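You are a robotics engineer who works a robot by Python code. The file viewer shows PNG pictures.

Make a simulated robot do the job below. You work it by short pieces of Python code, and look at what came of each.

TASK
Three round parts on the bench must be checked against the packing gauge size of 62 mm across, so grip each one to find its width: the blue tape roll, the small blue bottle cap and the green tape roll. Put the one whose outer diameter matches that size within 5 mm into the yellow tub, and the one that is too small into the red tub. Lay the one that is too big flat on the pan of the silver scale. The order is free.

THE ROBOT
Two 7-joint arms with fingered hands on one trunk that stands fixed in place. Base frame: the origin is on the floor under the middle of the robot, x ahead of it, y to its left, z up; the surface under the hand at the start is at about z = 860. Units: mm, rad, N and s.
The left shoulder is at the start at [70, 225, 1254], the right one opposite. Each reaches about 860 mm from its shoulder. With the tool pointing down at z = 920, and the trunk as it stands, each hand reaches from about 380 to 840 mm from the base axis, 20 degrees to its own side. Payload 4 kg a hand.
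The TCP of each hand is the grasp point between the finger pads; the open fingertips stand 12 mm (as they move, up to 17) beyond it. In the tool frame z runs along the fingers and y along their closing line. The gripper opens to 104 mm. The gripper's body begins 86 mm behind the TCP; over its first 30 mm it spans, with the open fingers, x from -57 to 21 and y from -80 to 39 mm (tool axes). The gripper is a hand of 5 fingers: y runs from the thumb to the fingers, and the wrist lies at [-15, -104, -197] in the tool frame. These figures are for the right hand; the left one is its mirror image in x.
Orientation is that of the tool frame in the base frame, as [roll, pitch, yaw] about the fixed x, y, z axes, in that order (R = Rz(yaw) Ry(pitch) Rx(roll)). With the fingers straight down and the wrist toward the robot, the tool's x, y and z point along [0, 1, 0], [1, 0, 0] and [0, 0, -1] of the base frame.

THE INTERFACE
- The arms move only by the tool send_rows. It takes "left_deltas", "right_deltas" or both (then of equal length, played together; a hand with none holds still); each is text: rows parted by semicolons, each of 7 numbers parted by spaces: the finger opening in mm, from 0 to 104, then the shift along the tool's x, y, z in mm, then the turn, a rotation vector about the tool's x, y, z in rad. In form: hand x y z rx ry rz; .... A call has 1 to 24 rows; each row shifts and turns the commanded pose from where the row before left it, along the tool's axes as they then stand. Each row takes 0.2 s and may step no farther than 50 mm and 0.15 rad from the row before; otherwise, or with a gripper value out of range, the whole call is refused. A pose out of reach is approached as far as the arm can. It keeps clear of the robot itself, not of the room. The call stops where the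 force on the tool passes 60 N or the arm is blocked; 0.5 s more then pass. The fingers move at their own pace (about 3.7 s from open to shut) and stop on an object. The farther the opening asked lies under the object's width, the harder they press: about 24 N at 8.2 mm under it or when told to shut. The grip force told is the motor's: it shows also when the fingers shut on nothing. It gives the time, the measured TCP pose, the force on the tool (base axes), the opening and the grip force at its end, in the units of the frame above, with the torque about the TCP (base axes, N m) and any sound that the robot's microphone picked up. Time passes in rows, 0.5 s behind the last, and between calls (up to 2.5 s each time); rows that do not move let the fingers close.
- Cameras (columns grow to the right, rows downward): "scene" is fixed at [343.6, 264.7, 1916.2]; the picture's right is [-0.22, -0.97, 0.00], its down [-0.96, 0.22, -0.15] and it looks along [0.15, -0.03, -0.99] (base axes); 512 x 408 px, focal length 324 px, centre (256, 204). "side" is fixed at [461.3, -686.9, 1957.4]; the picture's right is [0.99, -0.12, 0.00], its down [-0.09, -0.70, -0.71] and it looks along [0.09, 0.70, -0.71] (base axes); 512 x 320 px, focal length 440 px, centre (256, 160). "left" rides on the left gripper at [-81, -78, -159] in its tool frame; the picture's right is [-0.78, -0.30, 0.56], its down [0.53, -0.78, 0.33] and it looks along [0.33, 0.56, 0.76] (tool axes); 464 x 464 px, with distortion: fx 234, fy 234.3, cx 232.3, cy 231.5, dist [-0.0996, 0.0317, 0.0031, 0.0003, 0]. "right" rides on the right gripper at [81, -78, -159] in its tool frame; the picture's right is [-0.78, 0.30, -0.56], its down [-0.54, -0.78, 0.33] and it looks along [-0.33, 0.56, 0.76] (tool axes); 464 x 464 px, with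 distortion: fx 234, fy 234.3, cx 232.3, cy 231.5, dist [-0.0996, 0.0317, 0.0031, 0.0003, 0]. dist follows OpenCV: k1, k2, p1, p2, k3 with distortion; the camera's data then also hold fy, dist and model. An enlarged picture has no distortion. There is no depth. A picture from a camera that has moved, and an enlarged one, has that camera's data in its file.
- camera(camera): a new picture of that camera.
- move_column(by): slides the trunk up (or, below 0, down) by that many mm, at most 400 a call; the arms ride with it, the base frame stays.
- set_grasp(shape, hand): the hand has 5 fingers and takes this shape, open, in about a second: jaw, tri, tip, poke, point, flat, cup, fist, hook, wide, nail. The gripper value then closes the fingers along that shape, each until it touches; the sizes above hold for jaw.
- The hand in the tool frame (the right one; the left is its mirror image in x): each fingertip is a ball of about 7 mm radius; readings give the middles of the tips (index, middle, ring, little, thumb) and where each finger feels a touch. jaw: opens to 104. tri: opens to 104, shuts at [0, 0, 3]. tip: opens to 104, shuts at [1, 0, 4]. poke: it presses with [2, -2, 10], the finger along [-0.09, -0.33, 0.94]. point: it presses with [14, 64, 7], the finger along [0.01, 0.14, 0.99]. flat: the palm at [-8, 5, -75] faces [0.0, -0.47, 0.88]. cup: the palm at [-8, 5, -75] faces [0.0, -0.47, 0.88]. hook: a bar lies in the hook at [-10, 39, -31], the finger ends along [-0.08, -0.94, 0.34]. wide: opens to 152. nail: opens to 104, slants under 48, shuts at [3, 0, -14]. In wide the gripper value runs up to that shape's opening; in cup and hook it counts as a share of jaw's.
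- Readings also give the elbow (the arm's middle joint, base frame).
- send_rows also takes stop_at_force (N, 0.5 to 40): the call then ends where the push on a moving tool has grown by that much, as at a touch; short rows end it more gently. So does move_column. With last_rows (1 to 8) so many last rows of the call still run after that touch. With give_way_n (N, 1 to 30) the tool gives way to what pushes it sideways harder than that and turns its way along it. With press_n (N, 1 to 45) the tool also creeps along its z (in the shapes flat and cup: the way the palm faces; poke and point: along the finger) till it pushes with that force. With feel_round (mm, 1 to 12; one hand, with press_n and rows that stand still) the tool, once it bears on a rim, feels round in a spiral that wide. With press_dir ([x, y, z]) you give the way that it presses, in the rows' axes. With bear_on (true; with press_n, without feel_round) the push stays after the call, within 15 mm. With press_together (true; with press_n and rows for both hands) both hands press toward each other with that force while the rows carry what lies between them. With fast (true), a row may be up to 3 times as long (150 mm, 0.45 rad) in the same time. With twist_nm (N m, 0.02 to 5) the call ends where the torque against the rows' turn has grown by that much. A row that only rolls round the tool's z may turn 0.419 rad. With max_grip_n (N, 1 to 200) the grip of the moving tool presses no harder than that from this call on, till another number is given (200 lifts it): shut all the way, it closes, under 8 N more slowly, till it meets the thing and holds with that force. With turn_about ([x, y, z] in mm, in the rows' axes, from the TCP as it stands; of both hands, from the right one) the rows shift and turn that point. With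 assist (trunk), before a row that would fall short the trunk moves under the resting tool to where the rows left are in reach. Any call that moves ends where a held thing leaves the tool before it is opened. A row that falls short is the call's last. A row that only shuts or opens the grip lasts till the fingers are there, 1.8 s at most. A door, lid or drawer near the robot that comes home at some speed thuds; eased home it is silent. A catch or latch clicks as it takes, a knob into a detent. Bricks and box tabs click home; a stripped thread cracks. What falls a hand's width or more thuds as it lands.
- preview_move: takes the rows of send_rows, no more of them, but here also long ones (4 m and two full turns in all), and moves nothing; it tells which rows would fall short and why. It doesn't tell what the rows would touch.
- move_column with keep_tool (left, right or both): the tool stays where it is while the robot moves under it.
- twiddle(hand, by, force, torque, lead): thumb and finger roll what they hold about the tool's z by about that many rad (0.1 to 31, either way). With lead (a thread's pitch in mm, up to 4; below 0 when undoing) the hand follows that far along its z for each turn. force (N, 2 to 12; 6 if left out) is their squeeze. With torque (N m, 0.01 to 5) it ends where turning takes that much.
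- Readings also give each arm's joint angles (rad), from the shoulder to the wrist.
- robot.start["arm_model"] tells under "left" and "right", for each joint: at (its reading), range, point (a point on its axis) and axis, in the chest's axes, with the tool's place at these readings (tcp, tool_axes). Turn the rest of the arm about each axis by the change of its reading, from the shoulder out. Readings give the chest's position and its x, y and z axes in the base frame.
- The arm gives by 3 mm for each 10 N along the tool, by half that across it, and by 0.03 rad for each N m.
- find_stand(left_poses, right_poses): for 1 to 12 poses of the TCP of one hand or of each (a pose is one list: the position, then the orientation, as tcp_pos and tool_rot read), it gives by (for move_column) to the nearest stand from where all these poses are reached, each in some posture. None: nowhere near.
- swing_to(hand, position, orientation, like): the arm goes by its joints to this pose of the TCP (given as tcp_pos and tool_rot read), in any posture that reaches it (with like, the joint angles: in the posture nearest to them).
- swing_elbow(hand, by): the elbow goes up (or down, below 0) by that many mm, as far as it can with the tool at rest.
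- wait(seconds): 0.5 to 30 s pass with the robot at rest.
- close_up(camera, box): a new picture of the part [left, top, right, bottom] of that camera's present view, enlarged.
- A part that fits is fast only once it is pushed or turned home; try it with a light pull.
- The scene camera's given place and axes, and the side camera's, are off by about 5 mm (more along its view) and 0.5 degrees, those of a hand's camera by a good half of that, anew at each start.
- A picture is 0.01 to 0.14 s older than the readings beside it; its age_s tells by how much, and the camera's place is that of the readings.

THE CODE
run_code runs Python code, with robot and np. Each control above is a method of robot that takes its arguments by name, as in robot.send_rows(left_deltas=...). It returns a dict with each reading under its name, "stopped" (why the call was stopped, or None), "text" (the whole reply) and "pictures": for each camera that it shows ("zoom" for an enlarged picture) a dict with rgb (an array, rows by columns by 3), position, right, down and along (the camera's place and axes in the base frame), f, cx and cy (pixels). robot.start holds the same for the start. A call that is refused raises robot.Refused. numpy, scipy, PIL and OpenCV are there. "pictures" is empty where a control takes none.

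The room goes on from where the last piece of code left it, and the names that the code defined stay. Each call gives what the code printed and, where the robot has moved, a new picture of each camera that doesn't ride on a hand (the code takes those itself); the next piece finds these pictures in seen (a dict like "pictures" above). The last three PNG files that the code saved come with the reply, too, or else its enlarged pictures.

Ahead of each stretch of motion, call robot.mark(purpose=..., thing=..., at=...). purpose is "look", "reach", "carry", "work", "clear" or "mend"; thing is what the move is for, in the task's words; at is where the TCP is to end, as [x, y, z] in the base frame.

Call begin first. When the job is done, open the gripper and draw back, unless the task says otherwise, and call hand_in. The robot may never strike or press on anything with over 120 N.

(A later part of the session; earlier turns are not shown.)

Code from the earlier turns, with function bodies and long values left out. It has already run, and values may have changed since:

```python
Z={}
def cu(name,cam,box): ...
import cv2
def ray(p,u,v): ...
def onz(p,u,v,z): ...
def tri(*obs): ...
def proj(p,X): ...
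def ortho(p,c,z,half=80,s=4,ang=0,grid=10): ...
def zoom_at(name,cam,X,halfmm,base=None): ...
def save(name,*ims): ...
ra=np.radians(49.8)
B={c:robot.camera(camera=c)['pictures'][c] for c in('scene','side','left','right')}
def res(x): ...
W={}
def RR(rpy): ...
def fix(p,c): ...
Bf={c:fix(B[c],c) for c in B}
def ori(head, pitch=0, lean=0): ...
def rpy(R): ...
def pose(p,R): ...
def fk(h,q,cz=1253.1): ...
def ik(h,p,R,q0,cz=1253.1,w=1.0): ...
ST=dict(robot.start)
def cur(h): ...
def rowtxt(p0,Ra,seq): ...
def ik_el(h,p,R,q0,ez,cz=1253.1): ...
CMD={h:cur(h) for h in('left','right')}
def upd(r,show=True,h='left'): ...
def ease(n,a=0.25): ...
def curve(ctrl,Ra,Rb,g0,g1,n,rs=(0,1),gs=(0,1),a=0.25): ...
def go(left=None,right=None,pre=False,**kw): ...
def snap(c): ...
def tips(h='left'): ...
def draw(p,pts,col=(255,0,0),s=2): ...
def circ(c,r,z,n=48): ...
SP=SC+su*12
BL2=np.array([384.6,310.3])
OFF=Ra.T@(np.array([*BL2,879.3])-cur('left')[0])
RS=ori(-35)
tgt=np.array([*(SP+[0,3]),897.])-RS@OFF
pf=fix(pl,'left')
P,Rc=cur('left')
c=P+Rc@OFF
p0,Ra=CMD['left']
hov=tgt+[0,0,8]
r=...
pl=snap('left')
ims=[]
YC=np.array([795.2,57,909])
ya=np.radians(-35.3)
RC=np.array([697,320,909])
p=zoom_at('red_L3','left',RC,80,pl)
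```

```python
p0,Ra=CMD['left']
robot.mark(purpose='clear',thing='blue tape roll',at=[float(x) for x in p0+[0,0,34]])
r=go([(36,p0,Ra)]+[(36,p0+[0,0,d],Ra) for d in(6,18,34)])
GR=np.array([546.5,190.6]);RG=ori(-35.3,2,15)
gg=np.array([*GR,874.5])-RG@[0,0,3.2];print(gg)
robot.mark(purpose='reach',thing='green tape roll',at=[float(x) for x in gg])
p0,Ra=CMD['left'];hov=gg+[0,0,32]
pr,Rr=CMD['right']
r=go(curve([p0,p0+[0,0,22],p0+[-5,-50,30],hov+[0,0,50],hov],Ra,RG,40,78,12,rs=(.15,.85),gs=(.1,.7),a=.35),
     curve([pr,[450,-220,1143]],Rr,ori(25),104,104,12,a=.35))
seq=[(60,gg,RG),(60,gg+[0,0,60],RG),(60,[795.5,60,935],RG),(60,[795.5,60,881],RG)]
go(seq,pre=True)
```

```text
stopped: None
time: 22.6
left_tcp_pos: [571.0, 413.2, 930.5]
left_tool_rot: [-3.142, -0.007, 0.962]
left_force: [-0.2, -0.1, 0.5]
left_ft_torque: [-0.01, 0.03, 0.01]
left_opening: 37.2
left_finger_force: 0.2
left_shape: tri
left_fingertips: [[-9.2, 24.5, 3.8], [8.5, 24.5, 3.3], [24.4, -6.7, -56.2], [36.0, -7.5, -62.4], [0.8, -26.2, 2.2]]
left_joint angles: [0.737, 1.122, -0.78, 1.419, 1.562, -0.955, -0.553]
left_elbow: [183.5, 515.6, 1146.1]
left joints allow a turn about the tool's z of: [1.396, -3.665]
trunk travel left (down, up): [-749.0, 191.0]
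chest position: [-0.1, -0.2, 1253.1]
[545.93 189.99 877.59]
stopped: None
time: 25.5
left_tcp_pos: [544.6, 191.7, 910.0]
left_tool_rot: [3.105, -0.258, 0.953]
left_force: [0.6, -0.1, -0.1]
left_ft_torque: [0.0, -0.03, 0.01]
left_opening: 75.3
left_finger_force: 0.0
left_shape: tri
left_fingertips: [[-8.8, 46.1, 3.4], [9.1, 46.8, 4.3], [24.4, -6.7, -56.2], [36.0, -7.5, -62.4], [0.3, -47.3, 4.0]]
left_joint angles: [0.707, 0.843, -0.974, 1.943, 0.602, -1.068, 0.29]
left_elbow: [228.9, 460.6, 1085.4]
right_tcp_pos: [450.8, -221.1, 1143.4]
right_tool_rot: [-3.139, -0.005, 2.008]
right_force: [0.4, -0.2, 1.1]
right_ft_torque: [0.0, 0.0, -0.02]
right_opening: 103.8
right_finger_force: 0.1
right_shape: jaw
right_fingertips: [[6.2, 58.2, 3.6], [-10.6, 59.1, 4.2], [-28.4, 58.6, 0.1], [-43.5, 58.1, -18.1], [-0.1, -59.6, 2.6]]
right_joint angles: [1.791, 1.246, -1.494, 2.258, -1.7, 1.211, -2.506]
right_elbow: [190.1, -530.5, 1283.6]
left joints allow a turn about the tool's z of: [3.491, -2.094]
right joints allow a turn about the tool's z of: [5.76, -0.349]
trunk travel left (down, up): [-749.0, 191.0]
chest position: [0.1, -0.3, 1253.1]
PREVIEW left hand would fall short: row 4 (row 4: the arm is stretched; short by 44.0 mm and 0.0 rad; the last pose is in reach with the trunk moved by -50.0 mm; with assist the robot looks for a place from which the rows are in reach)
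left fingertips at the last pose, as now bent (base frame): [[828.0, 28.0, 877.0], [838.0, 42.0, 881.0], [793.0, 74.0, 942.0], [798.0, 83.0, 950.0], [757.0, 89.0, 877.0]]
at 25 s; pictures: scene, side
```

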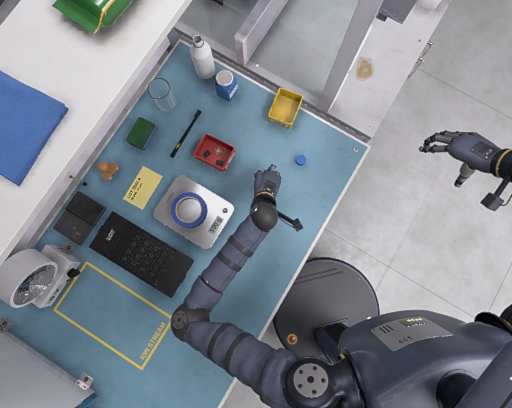

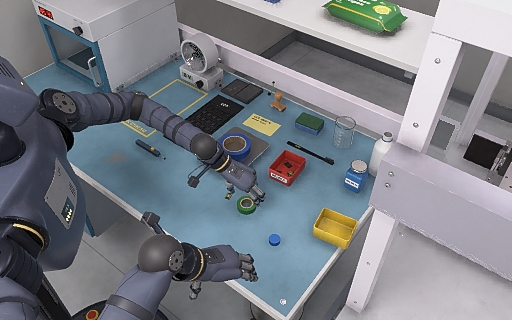

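```python
robot.mark(purpose='reach',thing='green tape roll',at=[float(x) for x in gg])
upd(robot.move_column(by=-120,keep_tool='left'),h='both')
pl=snap('left');pf=fix(pl,'left');print(tips())
p=zoom_at('tmp','side',cur('left')[0]+[0,0,15],75,B['side'])
q=zoom_at('green_L4','left',[*GR,882.9],50,pl)
save('a.png',draw(pf,np.vstack([tips(),circ(GR,31,882.9)])),ortho(fix(q,'left'),GR,882.9,50,6,ya))
save('b.png',draw(fix(p,'side'),tips()))
```

```text
stopped: None
time: 27.9
left_tcp_pos: [545.0, 191.9, 910.4]
left_tool_rot: [3.105, -0.258, 0.953]
left_force: [-0.3, -0.7, -0.3]
left_ft_torque: [-0.03, 0.03, -0.02]
left_opening: 75.3
left_finger_force: 0.1
left_shape: tri
left_fingertips: [[-8.8, 46.1, 3.4], [9.1, 46.8, 4.3], [24.4, -6.7, -56.2], [36.0, -7.5, -62.4], [0.3, -47.3, 4.0]]
left_joint angles: [0.925, 0.864, -0.88, 2.054, 0.833, -1.323, 0.269]
left_elbow: [257.7, 465.0, 1007.0]
right_tcp_pos: [450.5, -221.4, 1024.4]
right_tool_rot: [-3.139, -0.005, 2.008]
right_force: [-0.3, -0.5, 0.5]
right_ft_torque: [-0.03, 0.02, 0.0]
right_opening: 103.8
right_finger_force: 0.0
right_shape: jaw
right_fingertips: [[6.2, 58.2, 3.6], [-10.6, 59.1, 4.2], [-28.4, 58.6, 0.1], [-43.5, 58.1, -18.1], [-0.1, -59.6, 2.6]]
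right_joint angles: [1.827, 1.246, -1.531, 2.258, -1.693, 1.203, -2.505]
right_elbow: [188.5, -530.9, 1165.6]
trunk travel left (down, up): [-629.0, 311.0]
chest position: [0.3, -0.0, 1133.5]
[[577.98 158.56 906.5 ]
 [588.73 172.43 910.22]
 [543.27 204.57 970.69]
 [548.02 213.03 979.61]
 [507.6  220.62 904.94]]
at 28 s; pictures: scene, side, a.png, b.png
```

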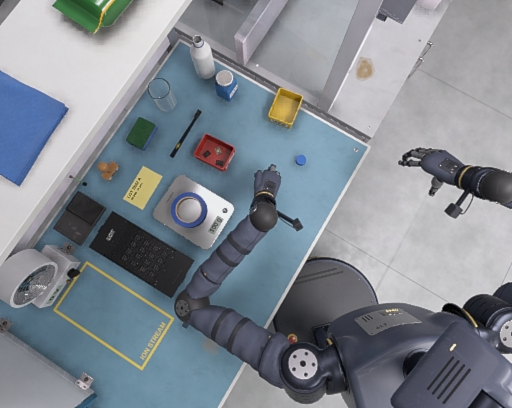

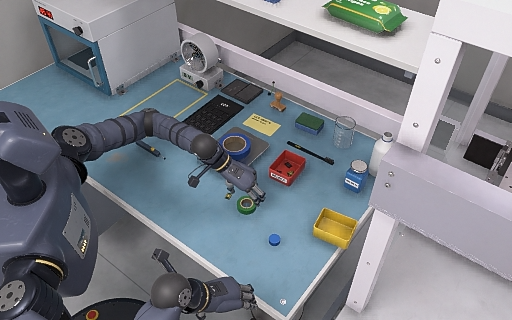

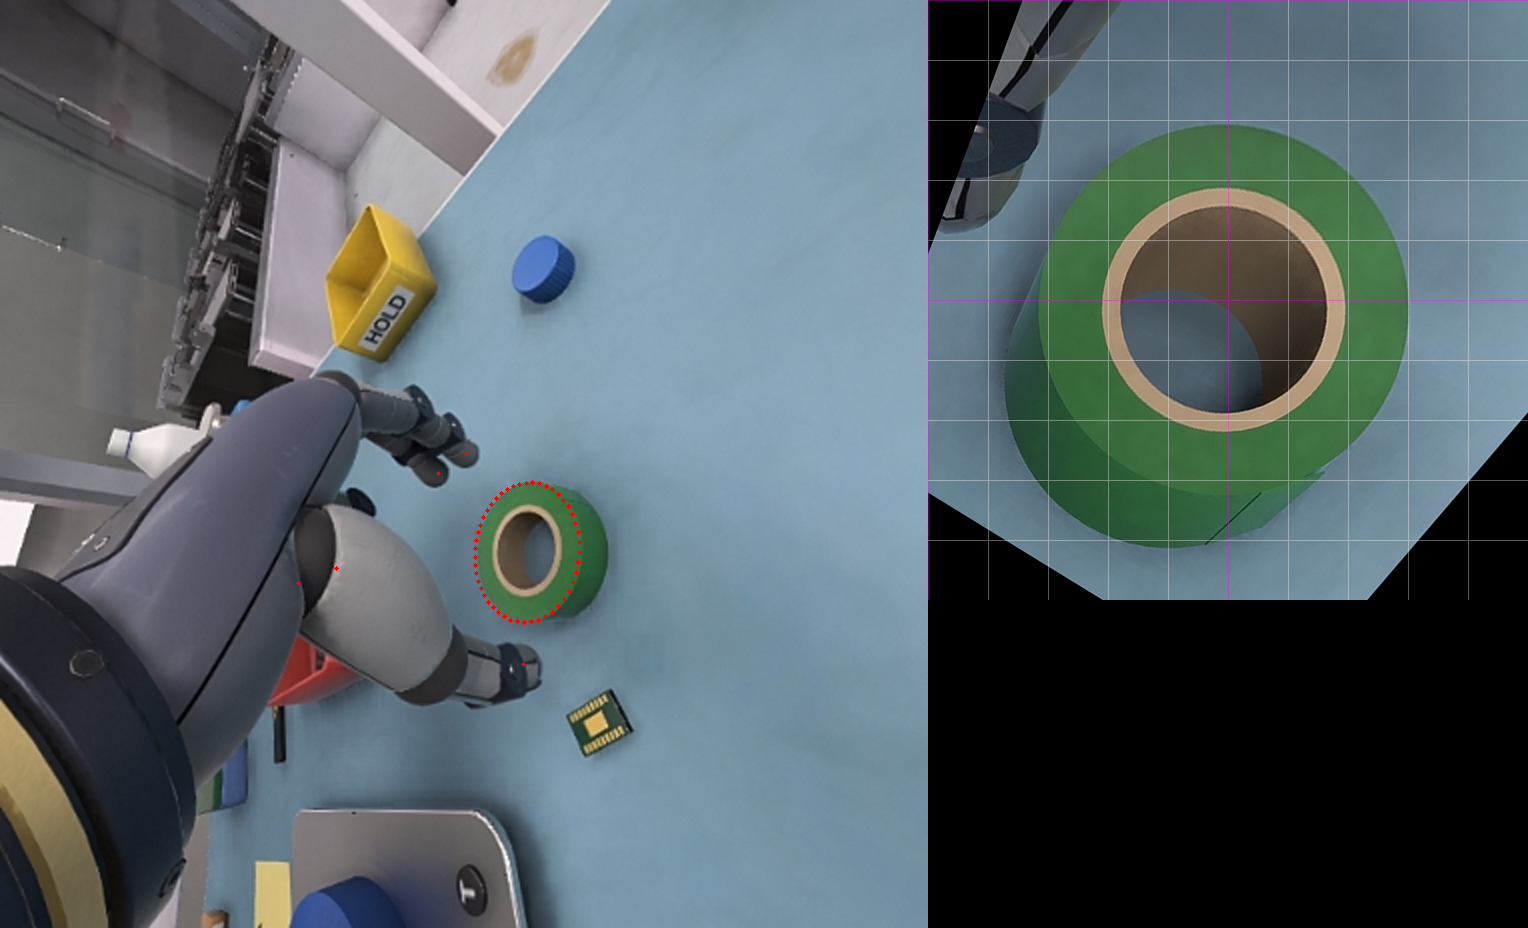

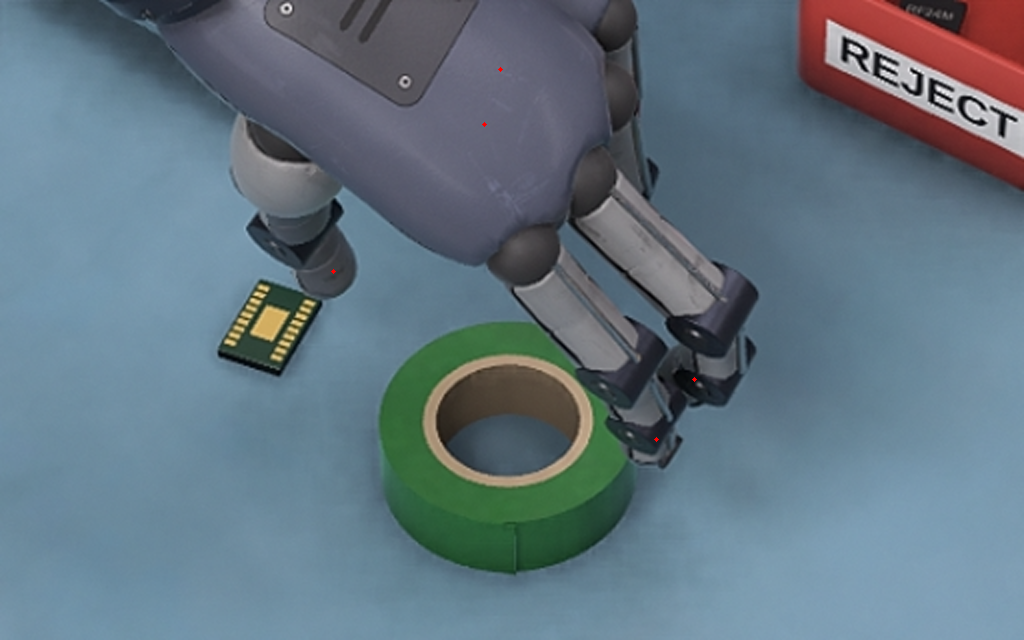

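```python
gg=np.array([545.1,189.2,877.9])
robot.mark(purpose='reach',thing='green tape roll',at=[float(x) for x in gg])
# where the robot's own commanded pose stands now
print(robot.preview_move(left_deltas='75 0 0 0 0 0 0')['text'], CMD['left'][0]+np.array(ST['left_fingertips'])@CMD['left'][1].T)
CMD['right']=cur('right')
p0,Ra=CMD['left']
r=go(curve([p0,gg],Ra,RG,78,78,5)+[(0,gg,RG)]*2,max_grip_n=14)
pl=snap('left');pf=fix(pl,'left');print(tips())
p=zoom_at('g_side','side',cur('left')[0]+[0,0,15],75,B['side'])
prr=snap('right');q=zoom_at('g_right','right',cur('left')[0]+[0,0,25],75,prr)
save('a.png',draw(pf,tips()),draw(fix(q,'right'),tips()))
save('b.png',draw(fix(p,'side'),tips()))
```

```text
every row is in reach
left fingertips at the last pose, as now bent (base frame): [[578.0, 158.0, 906.0], [588.0, 172.0, 910.0], [544.0, 205.0, 971.0], [548.0, 213.0, 979.0], [508.0, 219.0, 906.0]] [[578.98 156.74 905.58]
 [589.7  170.61 909.37]
 [544.12 202.41 969.93]
 [548.84 210.84 978.89]
 [508.48 218.65 904.21]]
stopped: None
time: 30.8
left_tcp_pos: [545.0, 190.8, 879.2]
left_tool_rot: [3.105, -0.258, 0.953]
left_force: [0.3, 0.5, 0.4]
left_mean force: [-0.25, 0.04, 0.15]
left_ft_torque: [0.0, 0.01, -0.03]
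left_opening: 54.4
left_finger_force: 14.1
left_shape: tri
left_fingertips: [[-9.1, 35.4, 3.9], [9.2, 35.5, 4.3], [25.3, -6.3, -61.7], [35.4, -7.2, -67.2], [0.2, -33.9, 3.5]]
left_touch: [[-7.6, 31.1, 4.2], [7.0, 30.9, 1.9], -, -, [-1.2, -29.2, 2.3]]
left_joint angles: [0.859, 0.866, -0.904, 2.04, 0.768, -1.257, 0.276]
left_elbow: [251.0, 465.1, 997.0]
left joints allow a turn about the tool's z of: [3.491, -1.222]
trunk travel left (down, up): [-629.0, 311.0]
chest position: [0.4, -0.1, 1133.5]
[[569.24 163.59 874.36]
 [579.64 178.03 878.65]
 [543.12 202.92 945.05]
 [547.07 210.38 952.91]
 [518.3  211.49 874.67]]
at 31 s; pictures: scene, side, a.png, b.png
```

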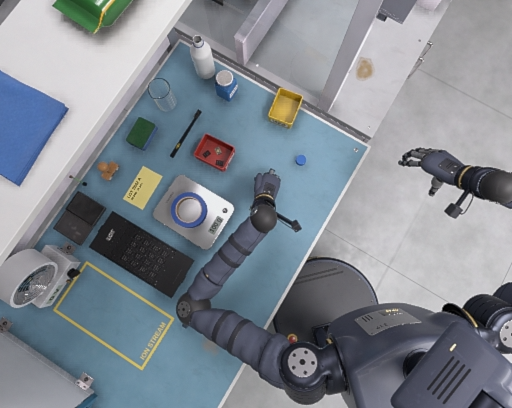

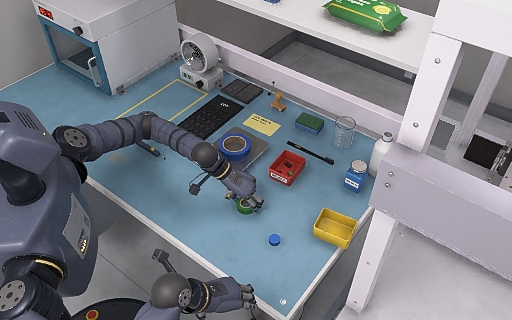

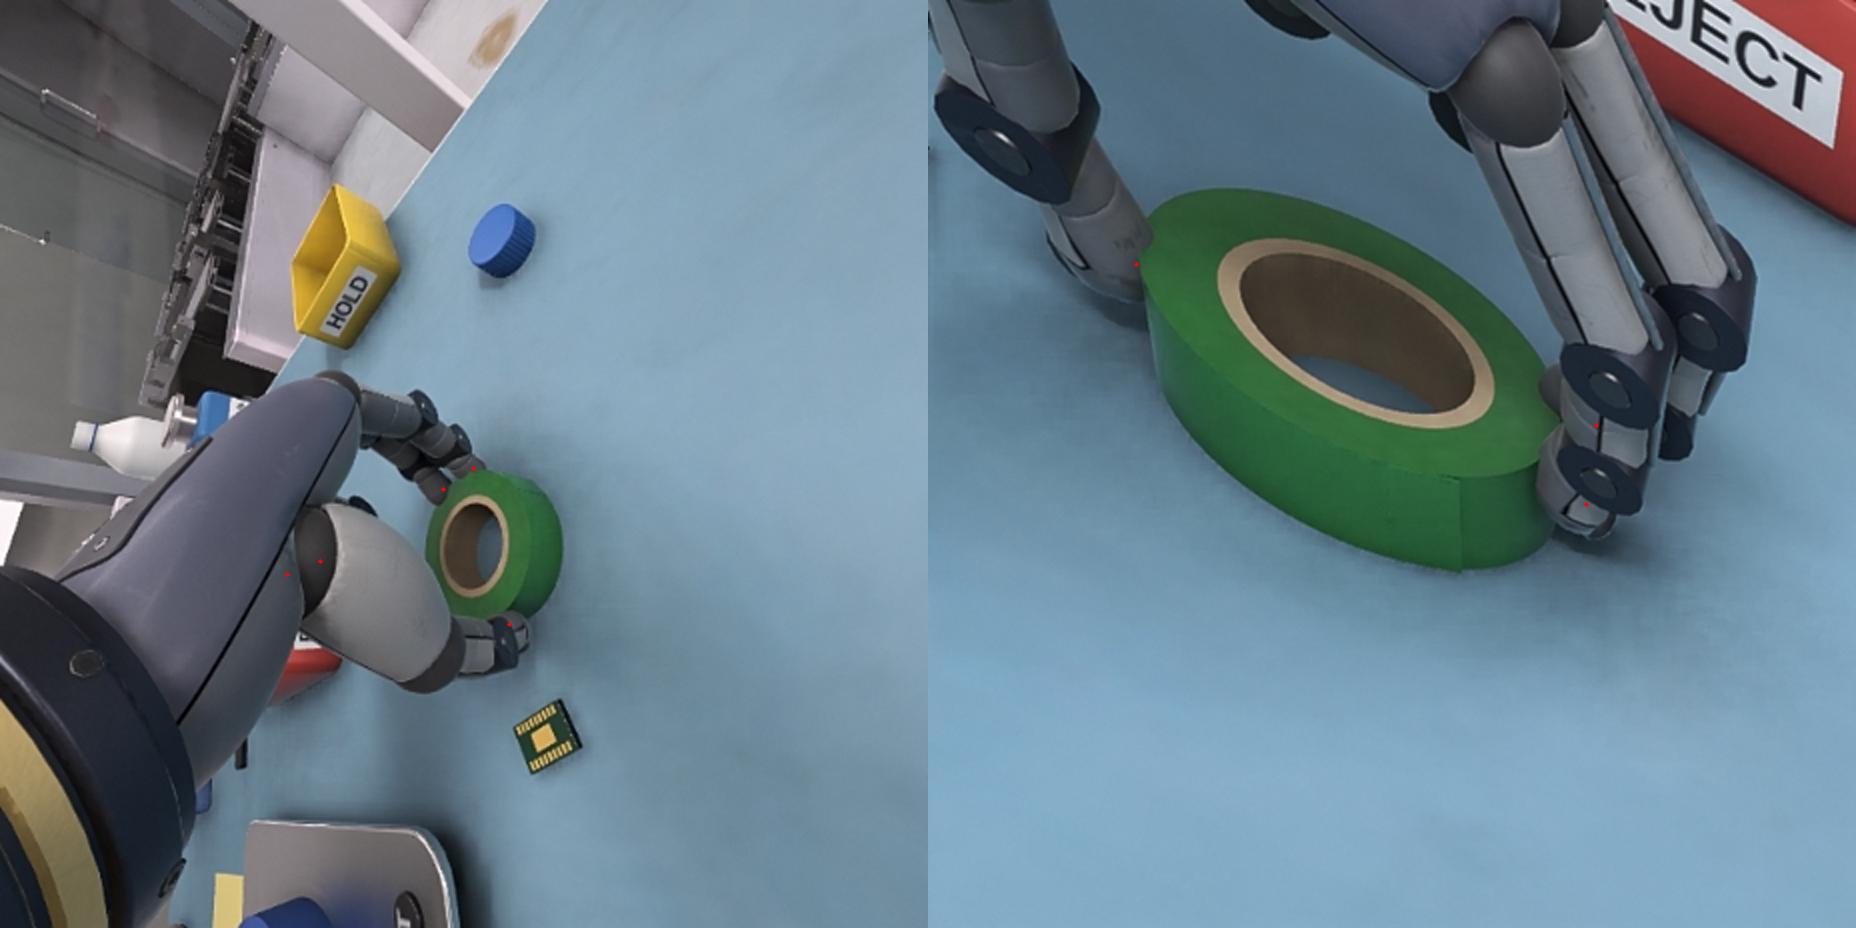

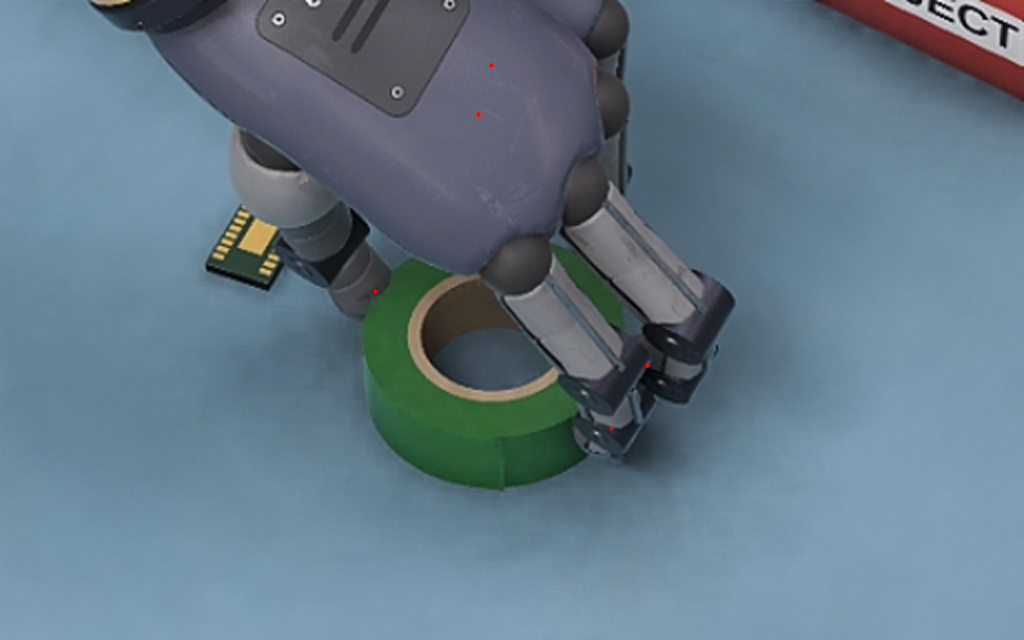

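```python
P,Rc=cur('left');PG=P.copy()
T3=np.array([[-7.6,31.1,4.2],[7.0,30.9,1.9],[-1.2,-29.2,2.3]])@Rc.T
A=np.c_[2*T3[:,:2],np.ones(3)];s=np.linalg.solve(A,(T3[:,:2]**2).sum(1));print('dia from touches',2*np.sqrt(s[2]+s[0]**2+s[1]**2),s[:2])
U=np.array([[np.cos(ya),np.sin(ya),0],[-np.sin(ya),np.cos(ya),0],[0,0,1]])
a=fix(Z['g_right'],'right');b=fix(Z['g_side'],'side');c=fix(pl,'left')
ctr,e=tri((a,(1356-928)/2,333/2),(b,494/2,337/2));print('roll top',ctr,e,U@(ctr-P))
for nm,o in dict(thumbIP=[(a,37.5,76),(b,150,133)],idxPIP=[(a,340.5,195),(b,290,196.5)],idxDIP=[(a,334.5,241),(b,298,218)],midPIP=[(a,384,164),(b,334,170.5)]).items():
    X,e=tri(*o);print(nm,U@(X-ctr),e)
print('left cam roll centre',U@(onz(c,475/2,546/2,882.5)-P))
q=zoom_at('g_left','left',P+[0,0,15],70,pl)
save('a.png',draw(fix(q,'left'),tips()))
q=zoom_at('yel_L5','left',YC,75,pl);q2=zoom_at('yel_R5','right',YC,75,prr)
save('b.png',ortho(fix(q,'left'),YC,909,70,4,ya),ortho(fix(q2,'right'),YC,909,70,4,ya))
seq=[(0,gg+[0,0,60],RG),(0,[795.5,60,940],RG),(0,[795.5,60,880],RG)]
go(seq,pre=True)
```

```text
dia from touches 60.95481120680122 [ 0.88 -1.15]
roll top [543.66 189.72 881.92] [1.4, 1.4] [-0.47 -1.66  2.72]
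thumbIP [-45.09 -12.19  12.37] [0.7, 0.7]
idxPIP [ 39.55 -28.75  32.49] [0.3, 0.3]
idxDIP [ 38.63 -19.99   7.35] [0.8, 0.8]
midPIP [51.85 -9.68 38.06] [0.6, 0.6]
left cam roll centre [-1.88 -1.52  3.3 ]
PREVIEW every row is in reach
left fingertips at the last pose, as now bent (base frame): [[820.0, 34.0, 876.0], [830.0, 48.0, 880.0], [792.0, 74.0, 947.0], [798.0, 81.0, 954.0], [768.0, 82.0, 877.0]]
at 31 s; pictures: scene, side, a.png, b.png
```

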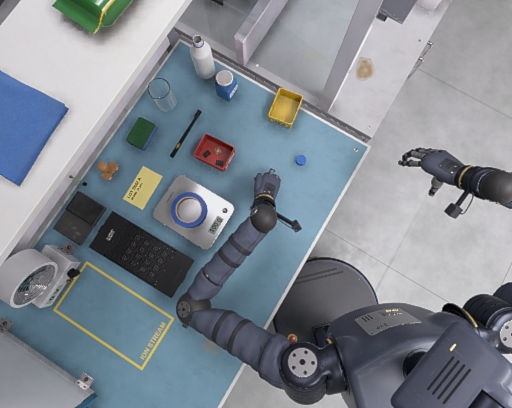

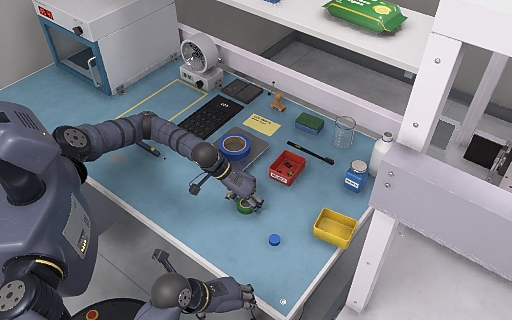

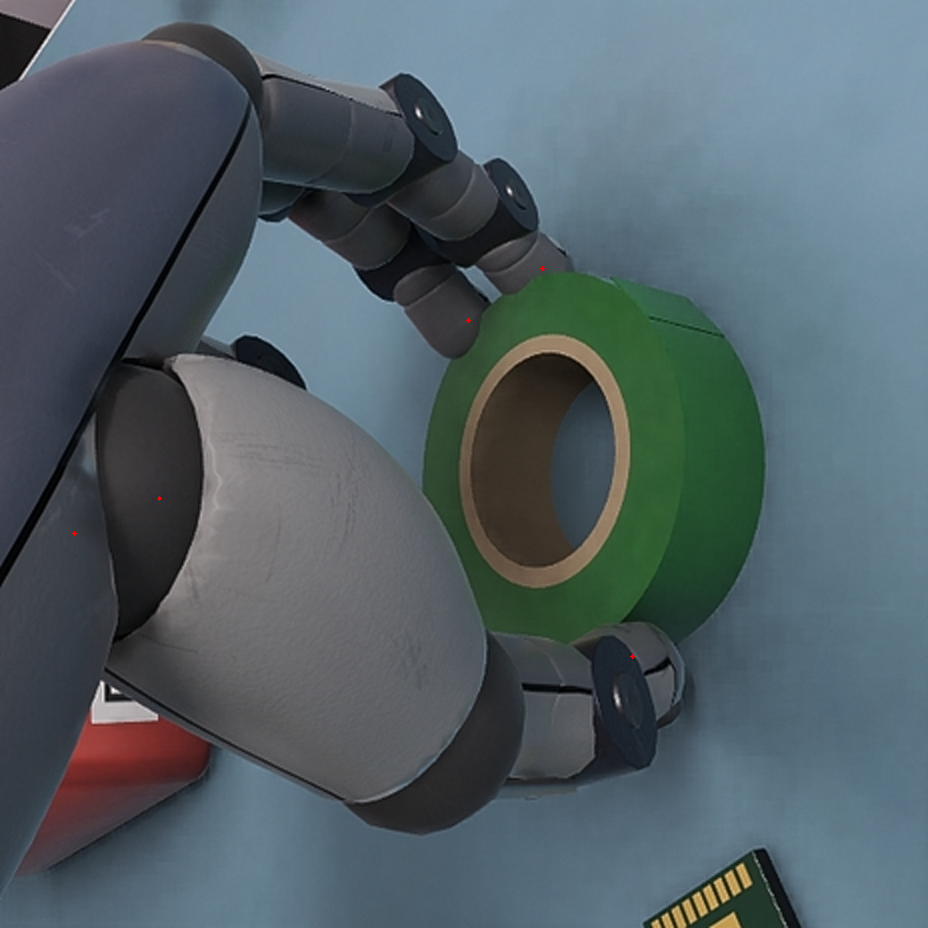

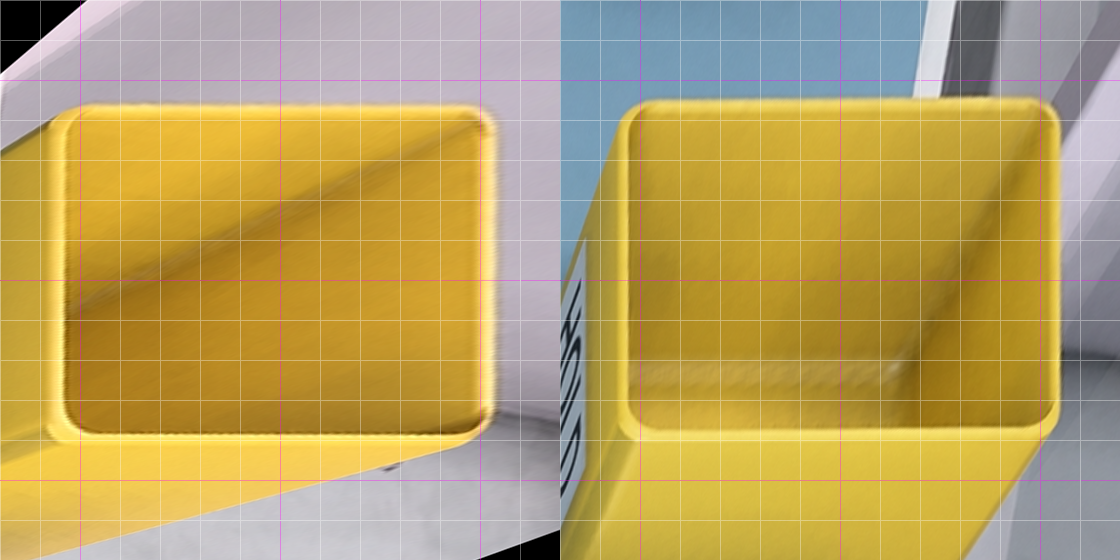

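```python
cl=fix(Z['g_left'],'left')
J={}
for nm,o,hw in [('tIP',[(a,37.5,76),(b,150,133),(cl,313,350)],9.5),('iPIP',[(a,340.5,195),(b,290,196.5),(cl,213,57.5)],8.5),('iDIP',[(a,334.5,241),(b,298,218),(cl,257,96)],8),('mPIP',[(a,384,164),(b,334,170.5)],8.5)]:
    X,e=tri(*o);J[nm]=Rc.T@(X-P)+[hw,0,0];print(nm,J[nm],e)
ft=np.array(ST['left_fingertips']);J['i'],J['m'],J['t']=ft[0],ft[1],ft[4]
J['mDIP']=J['m']+(J['mPIP']-J['m'])*.41+[0,1.5,0]
X,e=tri((cl,425/2,738/2),(b,287/2,185/2));print('tMCP',Rc.T@(X-P),e)
J['tMCP']=J['tIP']+[0,-5,-31.5]
caps=[('t','tIP',8.5,10),('tIP','tMCP',10,10),('i','iDIP',7.5,8),('iDIP','iPIP',8,8.5),('m','mDIP',7.5,8),('mDIP','mPIP',8,8.5)]
def balls(op=0):
    out=[]
    for x,y,r0,r1 in caps:
        for t in np.linspace(0,1,9):
            c=J[x]*(1-t)+J[y]*t;c=c+[0,np.sign(c[1])*op/2*(1+min(c[2],0)/130),0];out.append([*c,r0*(1-t)+r1*t])
    return np.array(out)
RCT=Rc.T@(U.T@np.array([-1.2,-1.6,3.0]));RAX=Rc.T@[0,0,1]   # roll top centre and axis in tool frame
def clear(p,R,C,ang,op=0,bl=None):
    bl=balls(op) if bl is None else bl
    Uu=np.array([[np.cos(ang),np.sin(ang),0],[-np.sin(ang),np.cos(ang),0],[0,0,1]])
    q=(p+bl[:,:3]@R.T-C)@Uu.T;d=np.maximum(-q[:,2],0);h=np.maximum(q[:,2],0)
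    o=[]
    for ax,half in((0,52.2),(1,39.5)):
        for sg in(-1,1):
            g=half-d*.06-sg*q[:,ax];o.append((np.where(g>0,np.hypot(g,h),np.where(h>0,h,g))-bl[:,3]).min())
    return np.array(o)
YC2=np.array([795.7,59.8,909])
from scipy.optimize import minimize
for th,pt,ln in[(0,2,15),(20,5,15),(25,6,15),(30,6,15),(34,6,15),(30,6,12),(34,6,12),(30,5,10)]:
  for z in(883,888,894):
    R=ori(-35.3+th,pt,ln)
    f=lambda x:-(lambda c:min(c)+.1*(min(c[:2])+min(c[2:])))(clear(np.r_[x,z],R,YC2,ya,7))
    s=minimize(f,YC2[:2],method='Nelder-Mead',options=dict(initial_simplex=YC2[:2]+np.array([[0,0],[3,0],[0,3]])))
    p=np.r_[s.x,z];w=p+R@[15,-104,-197]
    print(th,pt,ln,z,(U@(p-YC2))[:2],clear(p,R,YC2,ya,0),clear(p,R,YC2,ya,7),round(np.linalg.norm(w-[70,225,1133])))
def drawballs(p,P,R,bl,s=2):
    im=cv2.resize(p['rgb'],None,fx=s,fy=s,interpolation=cv2.INTER_CUBIC);X=P+bl[:,:3]@R.T
    for (u,v),x,r in zip(proj(p,X),X,bl[:,3]): cv2.circle(im,(int(u*s),int(v*s)),int(s*r*p['f']/((x-p['position'])@p['along'])),(255,80,0),1)
    return im
save('a.png',drawballs(cl,P,Rc,balls()[::4]),drawballs(b,P,Rc,balls()[::4]))
```

```text
tIP [  0.56 -44.96 -19.6 ] [0.6, 1.0, 0.9]
iPIP [-11.23  40.53 -40.04] [0.2, 0.7, 0.8]
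iDIP [ -9.94  38.82 -14.14] [0.7, 1.2, 0.9]
mPIP [  8.02  52.91 -40.39] [0.6, 0.6]
tMCP [ -1.32 -45.56 -50.25] [2.8, 2.8]
0 2 15 883 [1.32 4.47] [-3.68 -3.79 16.29 16.26] [-6.44 -6.44 16.3  16.3 ] 634
0 2 15 888 [1.76 3.77] [-2.41 -2.58 17.3  17.26] [-5.28 -5.28 17.3  17.3 ] 634
0 2 15 894 [2.04 2.96] [-1.   -1.08 18.46 18.43] [-3.84 -3.84 18.47 18.47] 633
20 5 15 883 [2.37 1.83] [0.39 0.15 7.56 7.82] [-2.12 -2.12  6.71  6.71] 629
20 5 15 888 [2.31 1.21] [1.01 1.17 8.52 8.74] [-1.6  -1.6   7.64  7.64] 628
20 5 15 894 [2.16 0.39] [1.86 1.98 9.72 9.92] [-0.94 -0.94  8.82  8.82] 627
25 6 15 883 [1.74 2.57] [1.38 1.38 4.35 4.68] [-1.06 -1.06  3.31  3.31] 629
25 6 15 888 [1.71 1.92] [1.92 2.06 5.35 5.64] [-0.61 -0.61  4.27  4.27] 628
25 6 15 894 [1.61 1.05] [2.7  2.89 6.61 6.86] [0.05 0.05 5.5  5.5 ] 627
30 6 15 883 [0.51 3.1 ] [2.64 2.66 1.34 1.75] [0.31 0.31 0.11 0.11] 633
30 6 15 888 [0.64 2.38] [3.22 3.36 2.39 2.77] [0.79 0.79 1.13 1.13] 632
30 6 15 894 [0.74 1.5 ] [4.05 4.09 3.76 4.01] [1.43 1.43 2.37 2.37] 631
34 6 15 883 [-0.45  3.47] [ 3.9   3.88 -0.9  -0.41] [ 1.62  1.62 -2.25 -2.25] 636
34 6 15 888 [-0.22  2.7 ] [4.48 4.51 0.2  0.67] [ 2.15  2.15 -1.18 -1.18] 636
34 6 15 894 [0.04 1.89] [5.28 5.22 1.54 1.84] [ 2.77  2.77 -0.01 -0.01] 635
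30 6 12 883 [1.26 2.34] [2.73 2.79 2.   2.41] [0.4  0.4  0.76 0.76] 631
30 6 12 888 [1.24 1.71] [3.26 3.36 2.96 3.34] [0.84 0.84 1.69 1.69] 630
30 6 12 894 [1.15 1.02] [4.03 4.17 4.14 4.39] [1.48 1.48 2.74 2.74] 630
34 6 12 883 [0.4  2.74] [ 4.01  3.98 -0.27  0.23] [ 1.78  1.78 -1.63 -1.63] 634
34 6 12 888 [0.44 2.05] [4.52 4.62 0.75 1.22] [ 2.19  2.19 -0.64 -0.64] 633
34 6 12 894 [0.49 1.42] [5.31 5.39 1.91 2.21] [2.81 2.81 0.35 0.35] 633
30 5 10 883 [1.26 1.54] [2.8  2.86 2.57 3.03] [0.48 0.48 1.35 1.35] 633
30 5 10 888 [1.18 1.07] [3.36 3.48 3.48 3.8 ] [0.95 0.95 2.12 2.12] 632
30 5 10 894 [1.12 0.5 ] [4.14 4.25 4.46 4.74] [1.55 1.55 3.06 3.06] 631
at 31 s; pictures: a.png
```

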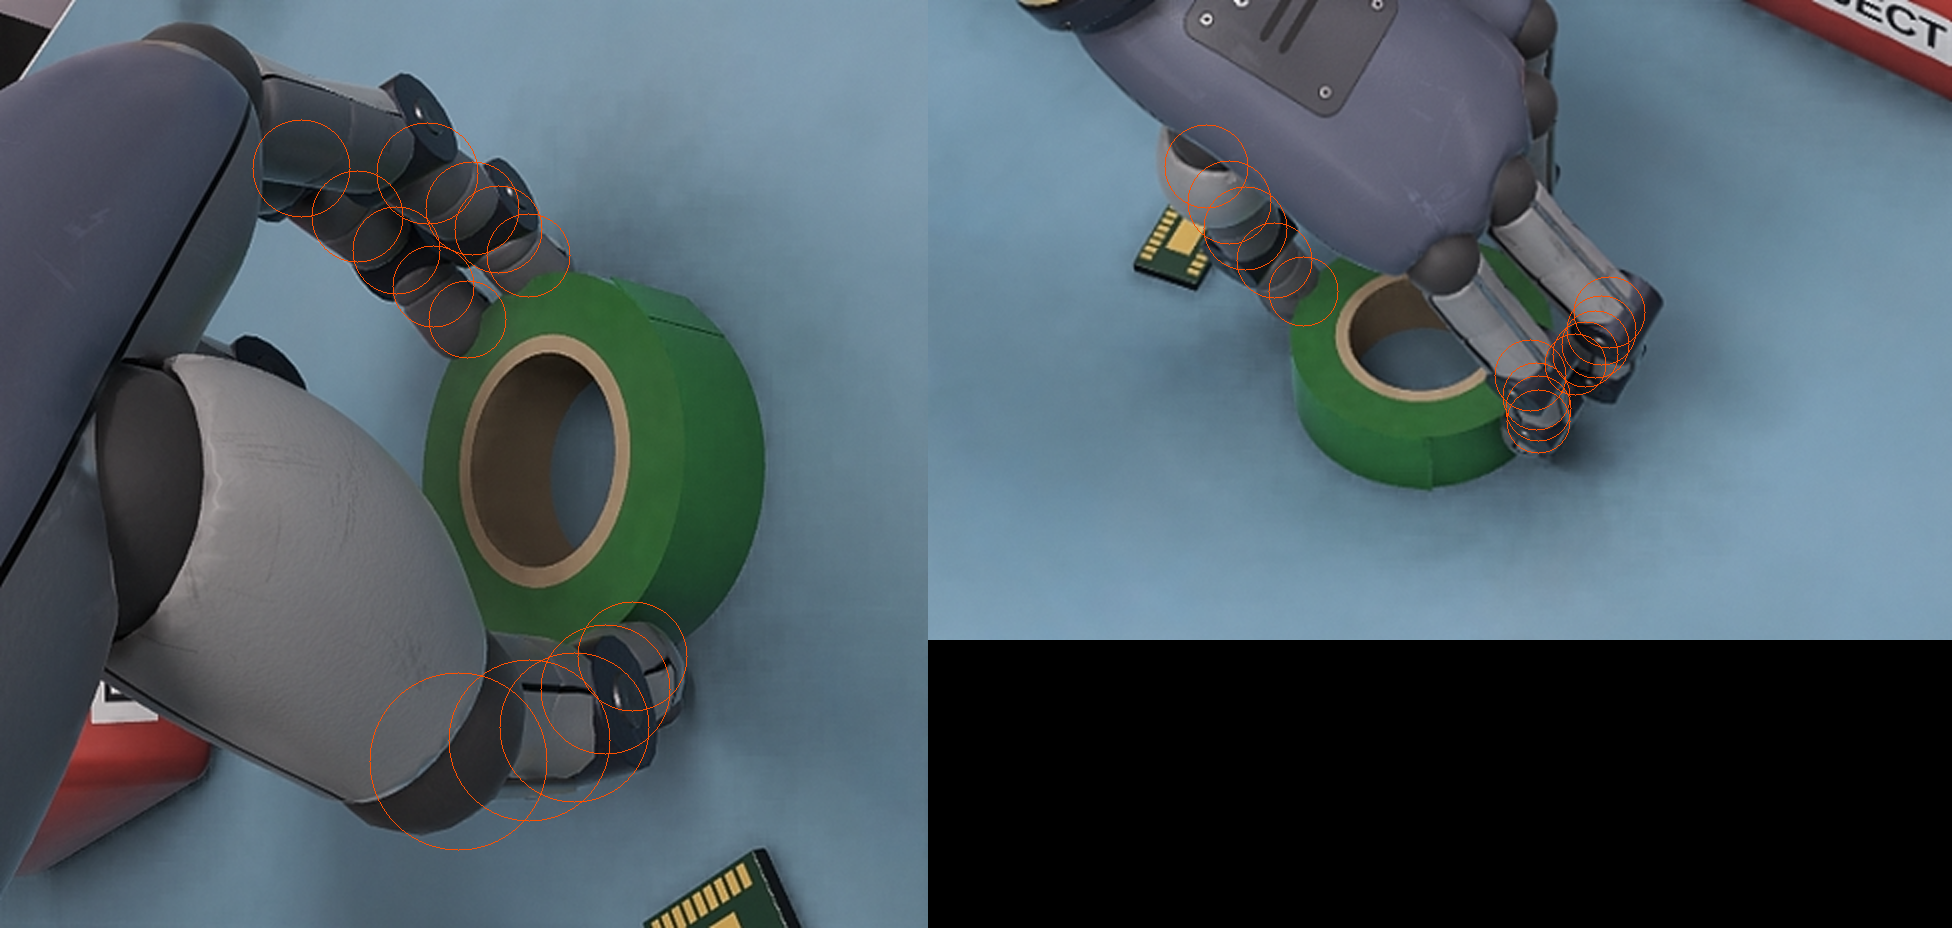

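```python
RY=ori(-5.3,6,12);PY=np.r_[YC2[:2]+(U.T@[0.7,1.6,0])[:2],890.]
print(PY,'lens',PY+RY@[-81,-78,-159],'body',PY+RY@[-87,-88,-172])
def az(p,pts):
    out=[]
    for u,v in pts:
        o,d=ray(p,u/2,v/2);out.append(np.degrees(np.arctan2(d[1],d[0])))
    return o[:2],np.array(out)
print(az(fix(pl,'left'),[(238,0),(433,152),(308,0),(463,115),(330,0),(472,103)]))
print(az(Bf['right'],[(424,450),(928,95),(437,478),(928,185)]))
rf=fix(prr,'right')
q=zoom_at('post_l','left',[760,-70,930],130,pl)
save('a.png',draw(rf,[PY+RY@[-81,-78,-159]]),draw(fix(q,'left'),[PY+RY@[-81,-78,-159]]))
q=zoom_at('cam_s','scene',P+Rc@[-60,-88,-172],110,B['scene']);q2=zoom_at('post_s','scene',[750,-60,1020],130,B['scene'])
save('b.png',ortho(fix(q,'scene'),P+Rc@[-81,-78,-159],(P+Rc@[-87,-88,-172])[2],100,3.5,0),ortho(fix(q2,'scene'),[750,-50],1030,100,3.5,0))
```

```text
[797.2  60.7 890. ] lens [ 693.21  -40.54 1019.86] body [ 681.18  -47.8  1030.23]
(array([408.86, 145.25]), array([-29.  , -28.7 , -32.48, -33.58, -33.62, -35.05]))
(array([457.97,  83.17]), array([-24.78, -24.67, -30.99, -30.76]))
at 31 s; pictures: a.png, b.png
```

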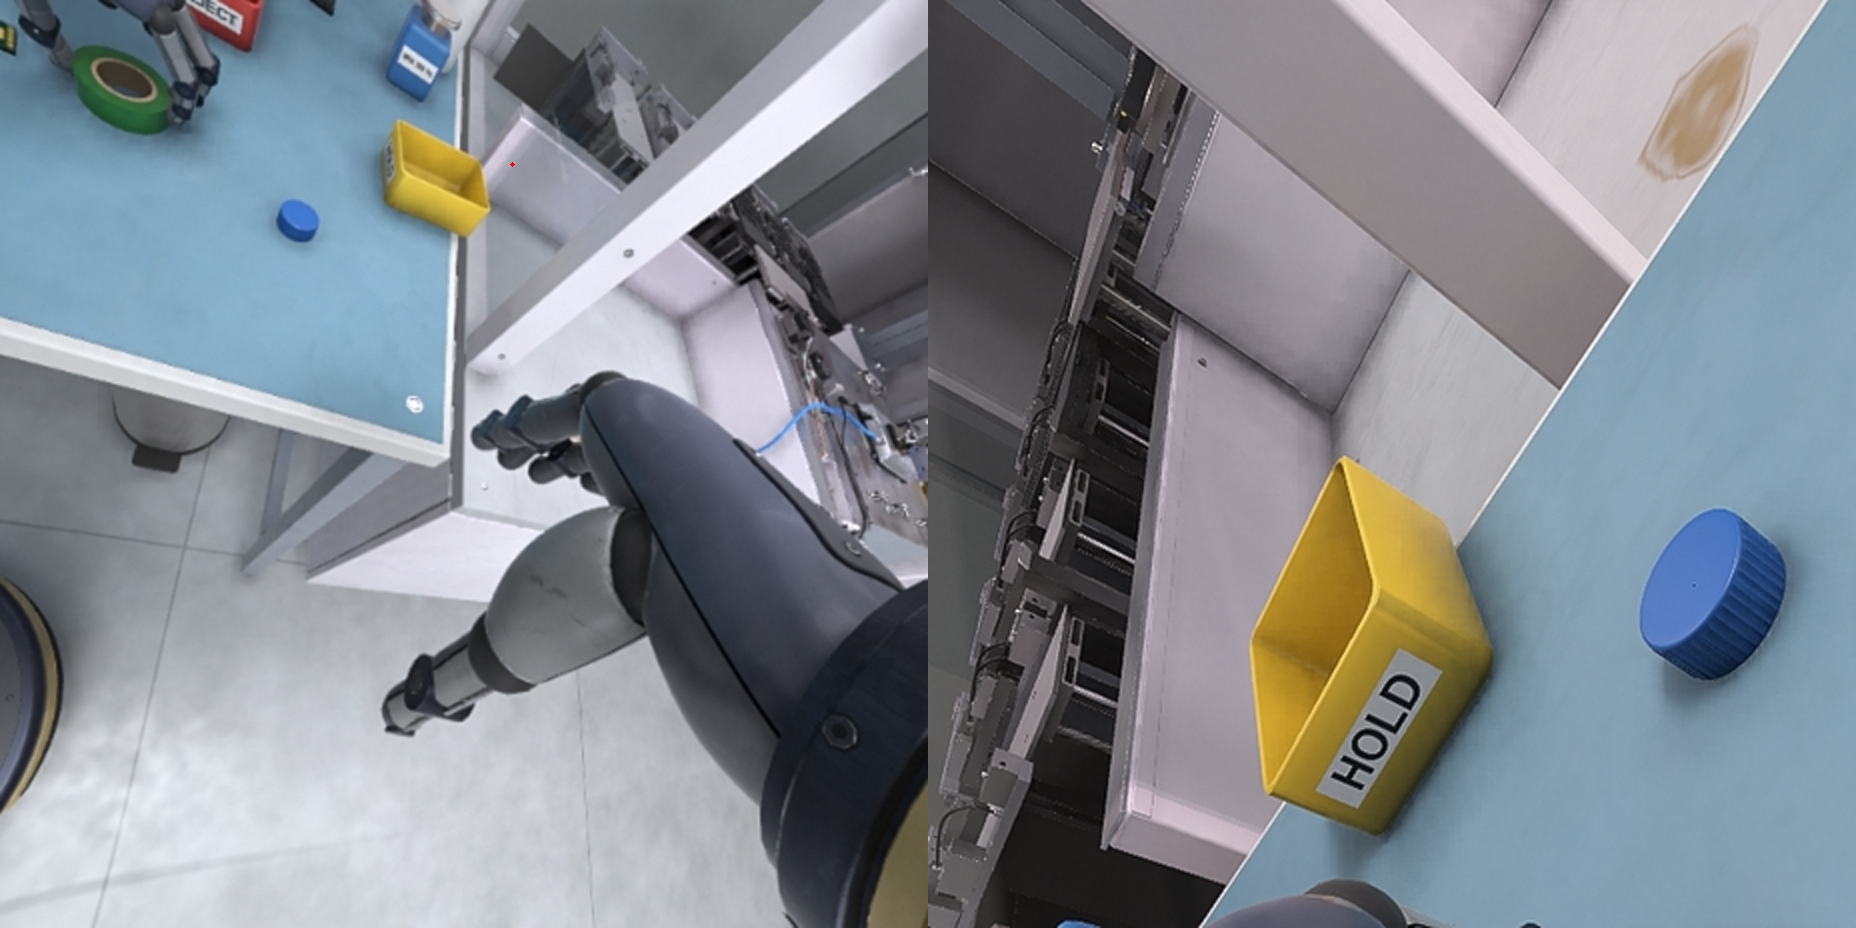

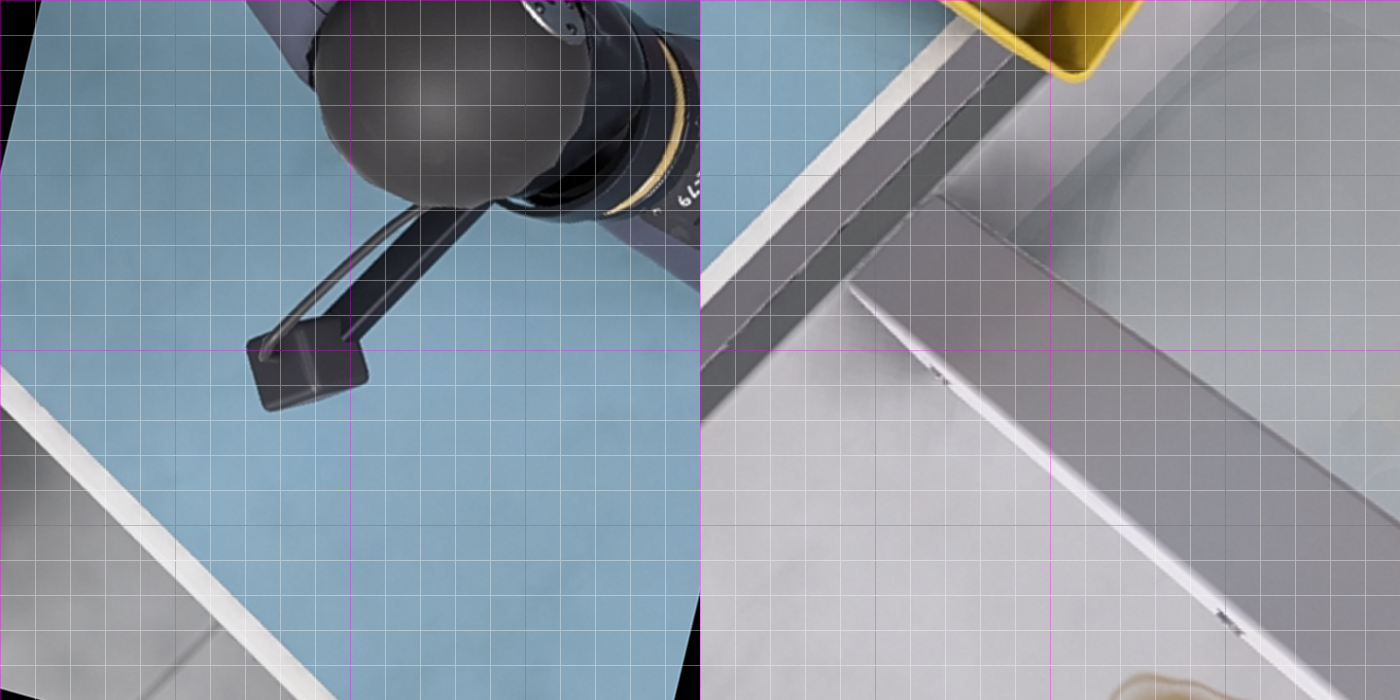

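```python
p0,Ra=CMD['left'];hov=PY+[0,0,42]
robot.mark(purpose='carry',thing='green tape roll',at=[float(x) for x in PY])
seq=curve([p0,p0+[0,0,55],p0+[20,-10,85],hov+[-25,12,25],hov+[0,0,22],hov],Ra,RY,0,0,17,rs=(.12,.8),a=.4)
for s in seq: print(s[1],round(np.linalg.norm(s[1]+s[2]@[15,-104,-197]-[70,225,1133])))
r=go(seq)
def views(X,half=80):
    global pl,prr
    pl=snap('left');prr=snap('right')
    return {c:fix(zoom_at('v_'+c,c,X,half,bb),c) for c,bb in(('left',pl),('right',prr),('scene',B['scene']),('side',B['side']))}
V=views(YC2+[0,0,10])
save('a.png',*[ortho(V[c],YC2,909,70,5,ya) for c in('left','right')])
save('b.png',*[ortho(V[c],YC2,909,70,5,ya) for c in('scene','side')])
save('c.png',draw(V['left'],tips()),draw(V['right'],tips()))
```

```text
[545.19 189.15 883.31] 369
[546.04 188.73 892.77] 368
[549.66 186.88 905.7 ] 371
[559.34 181.94 919.53] 378
[575.79 173.54 930.98] 392
[597.54 162.41 939.51] 413
[621.8  150.01 945.34] 436
[646.38 137.44 949.11] 461
[671.11 124.8  951.47] 487
[695.9  112.13 952.71] 514
[720.73  99.46 952.94] 542
[743.76  87.73 952.13] 568
[763.11  77.89 950.39] 589
[778.67  70.   947.66] 606
[790.18  64.2  943.51] 619
[796.31  61.13 937.24] 626
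[797.2  60.7 932. ] 627
stopped: None
time: 34.5
left_tcp_pos: [795.4, 61.6, 932.2]
left_tool_rot: [3.038, -0.21, 1.477]
left_force: [0.7, 0.3, -1.0]
left_ft_torque: [0.0, 0.01, 0.03]
left_opening: 53.7
left_finger_force: 13.6
left_shape: tri
left_fingertips: [[-9.1, 35.4, 3.9], [9.2, 35.5, 4.3], [25.0, -4.8, -65.0], [36.7, -6.5, -69.8], [0.2, -33.9, 3.5]]
left_touch: [[-8.0, 30.3, 3.7], [7.0, 31.8, 2.7], -, -, [-1.7, -28.5, 2.8]]
left_joint angles: [1.401, -0.049, -1.047, 0.564, 0.527, -1.098, 0.449]
left_elbow: [392.6, 190.3, 1087.4]
left joints allow a turn about the tool's z of: [0.524, -0.349]
trunk travel left (down, up): [-629.0, 311.0]
chest position: [0.5, -0.2, 1133.4]
at 35 s; pictures: scene, side, a.png, b.png, c.png
```

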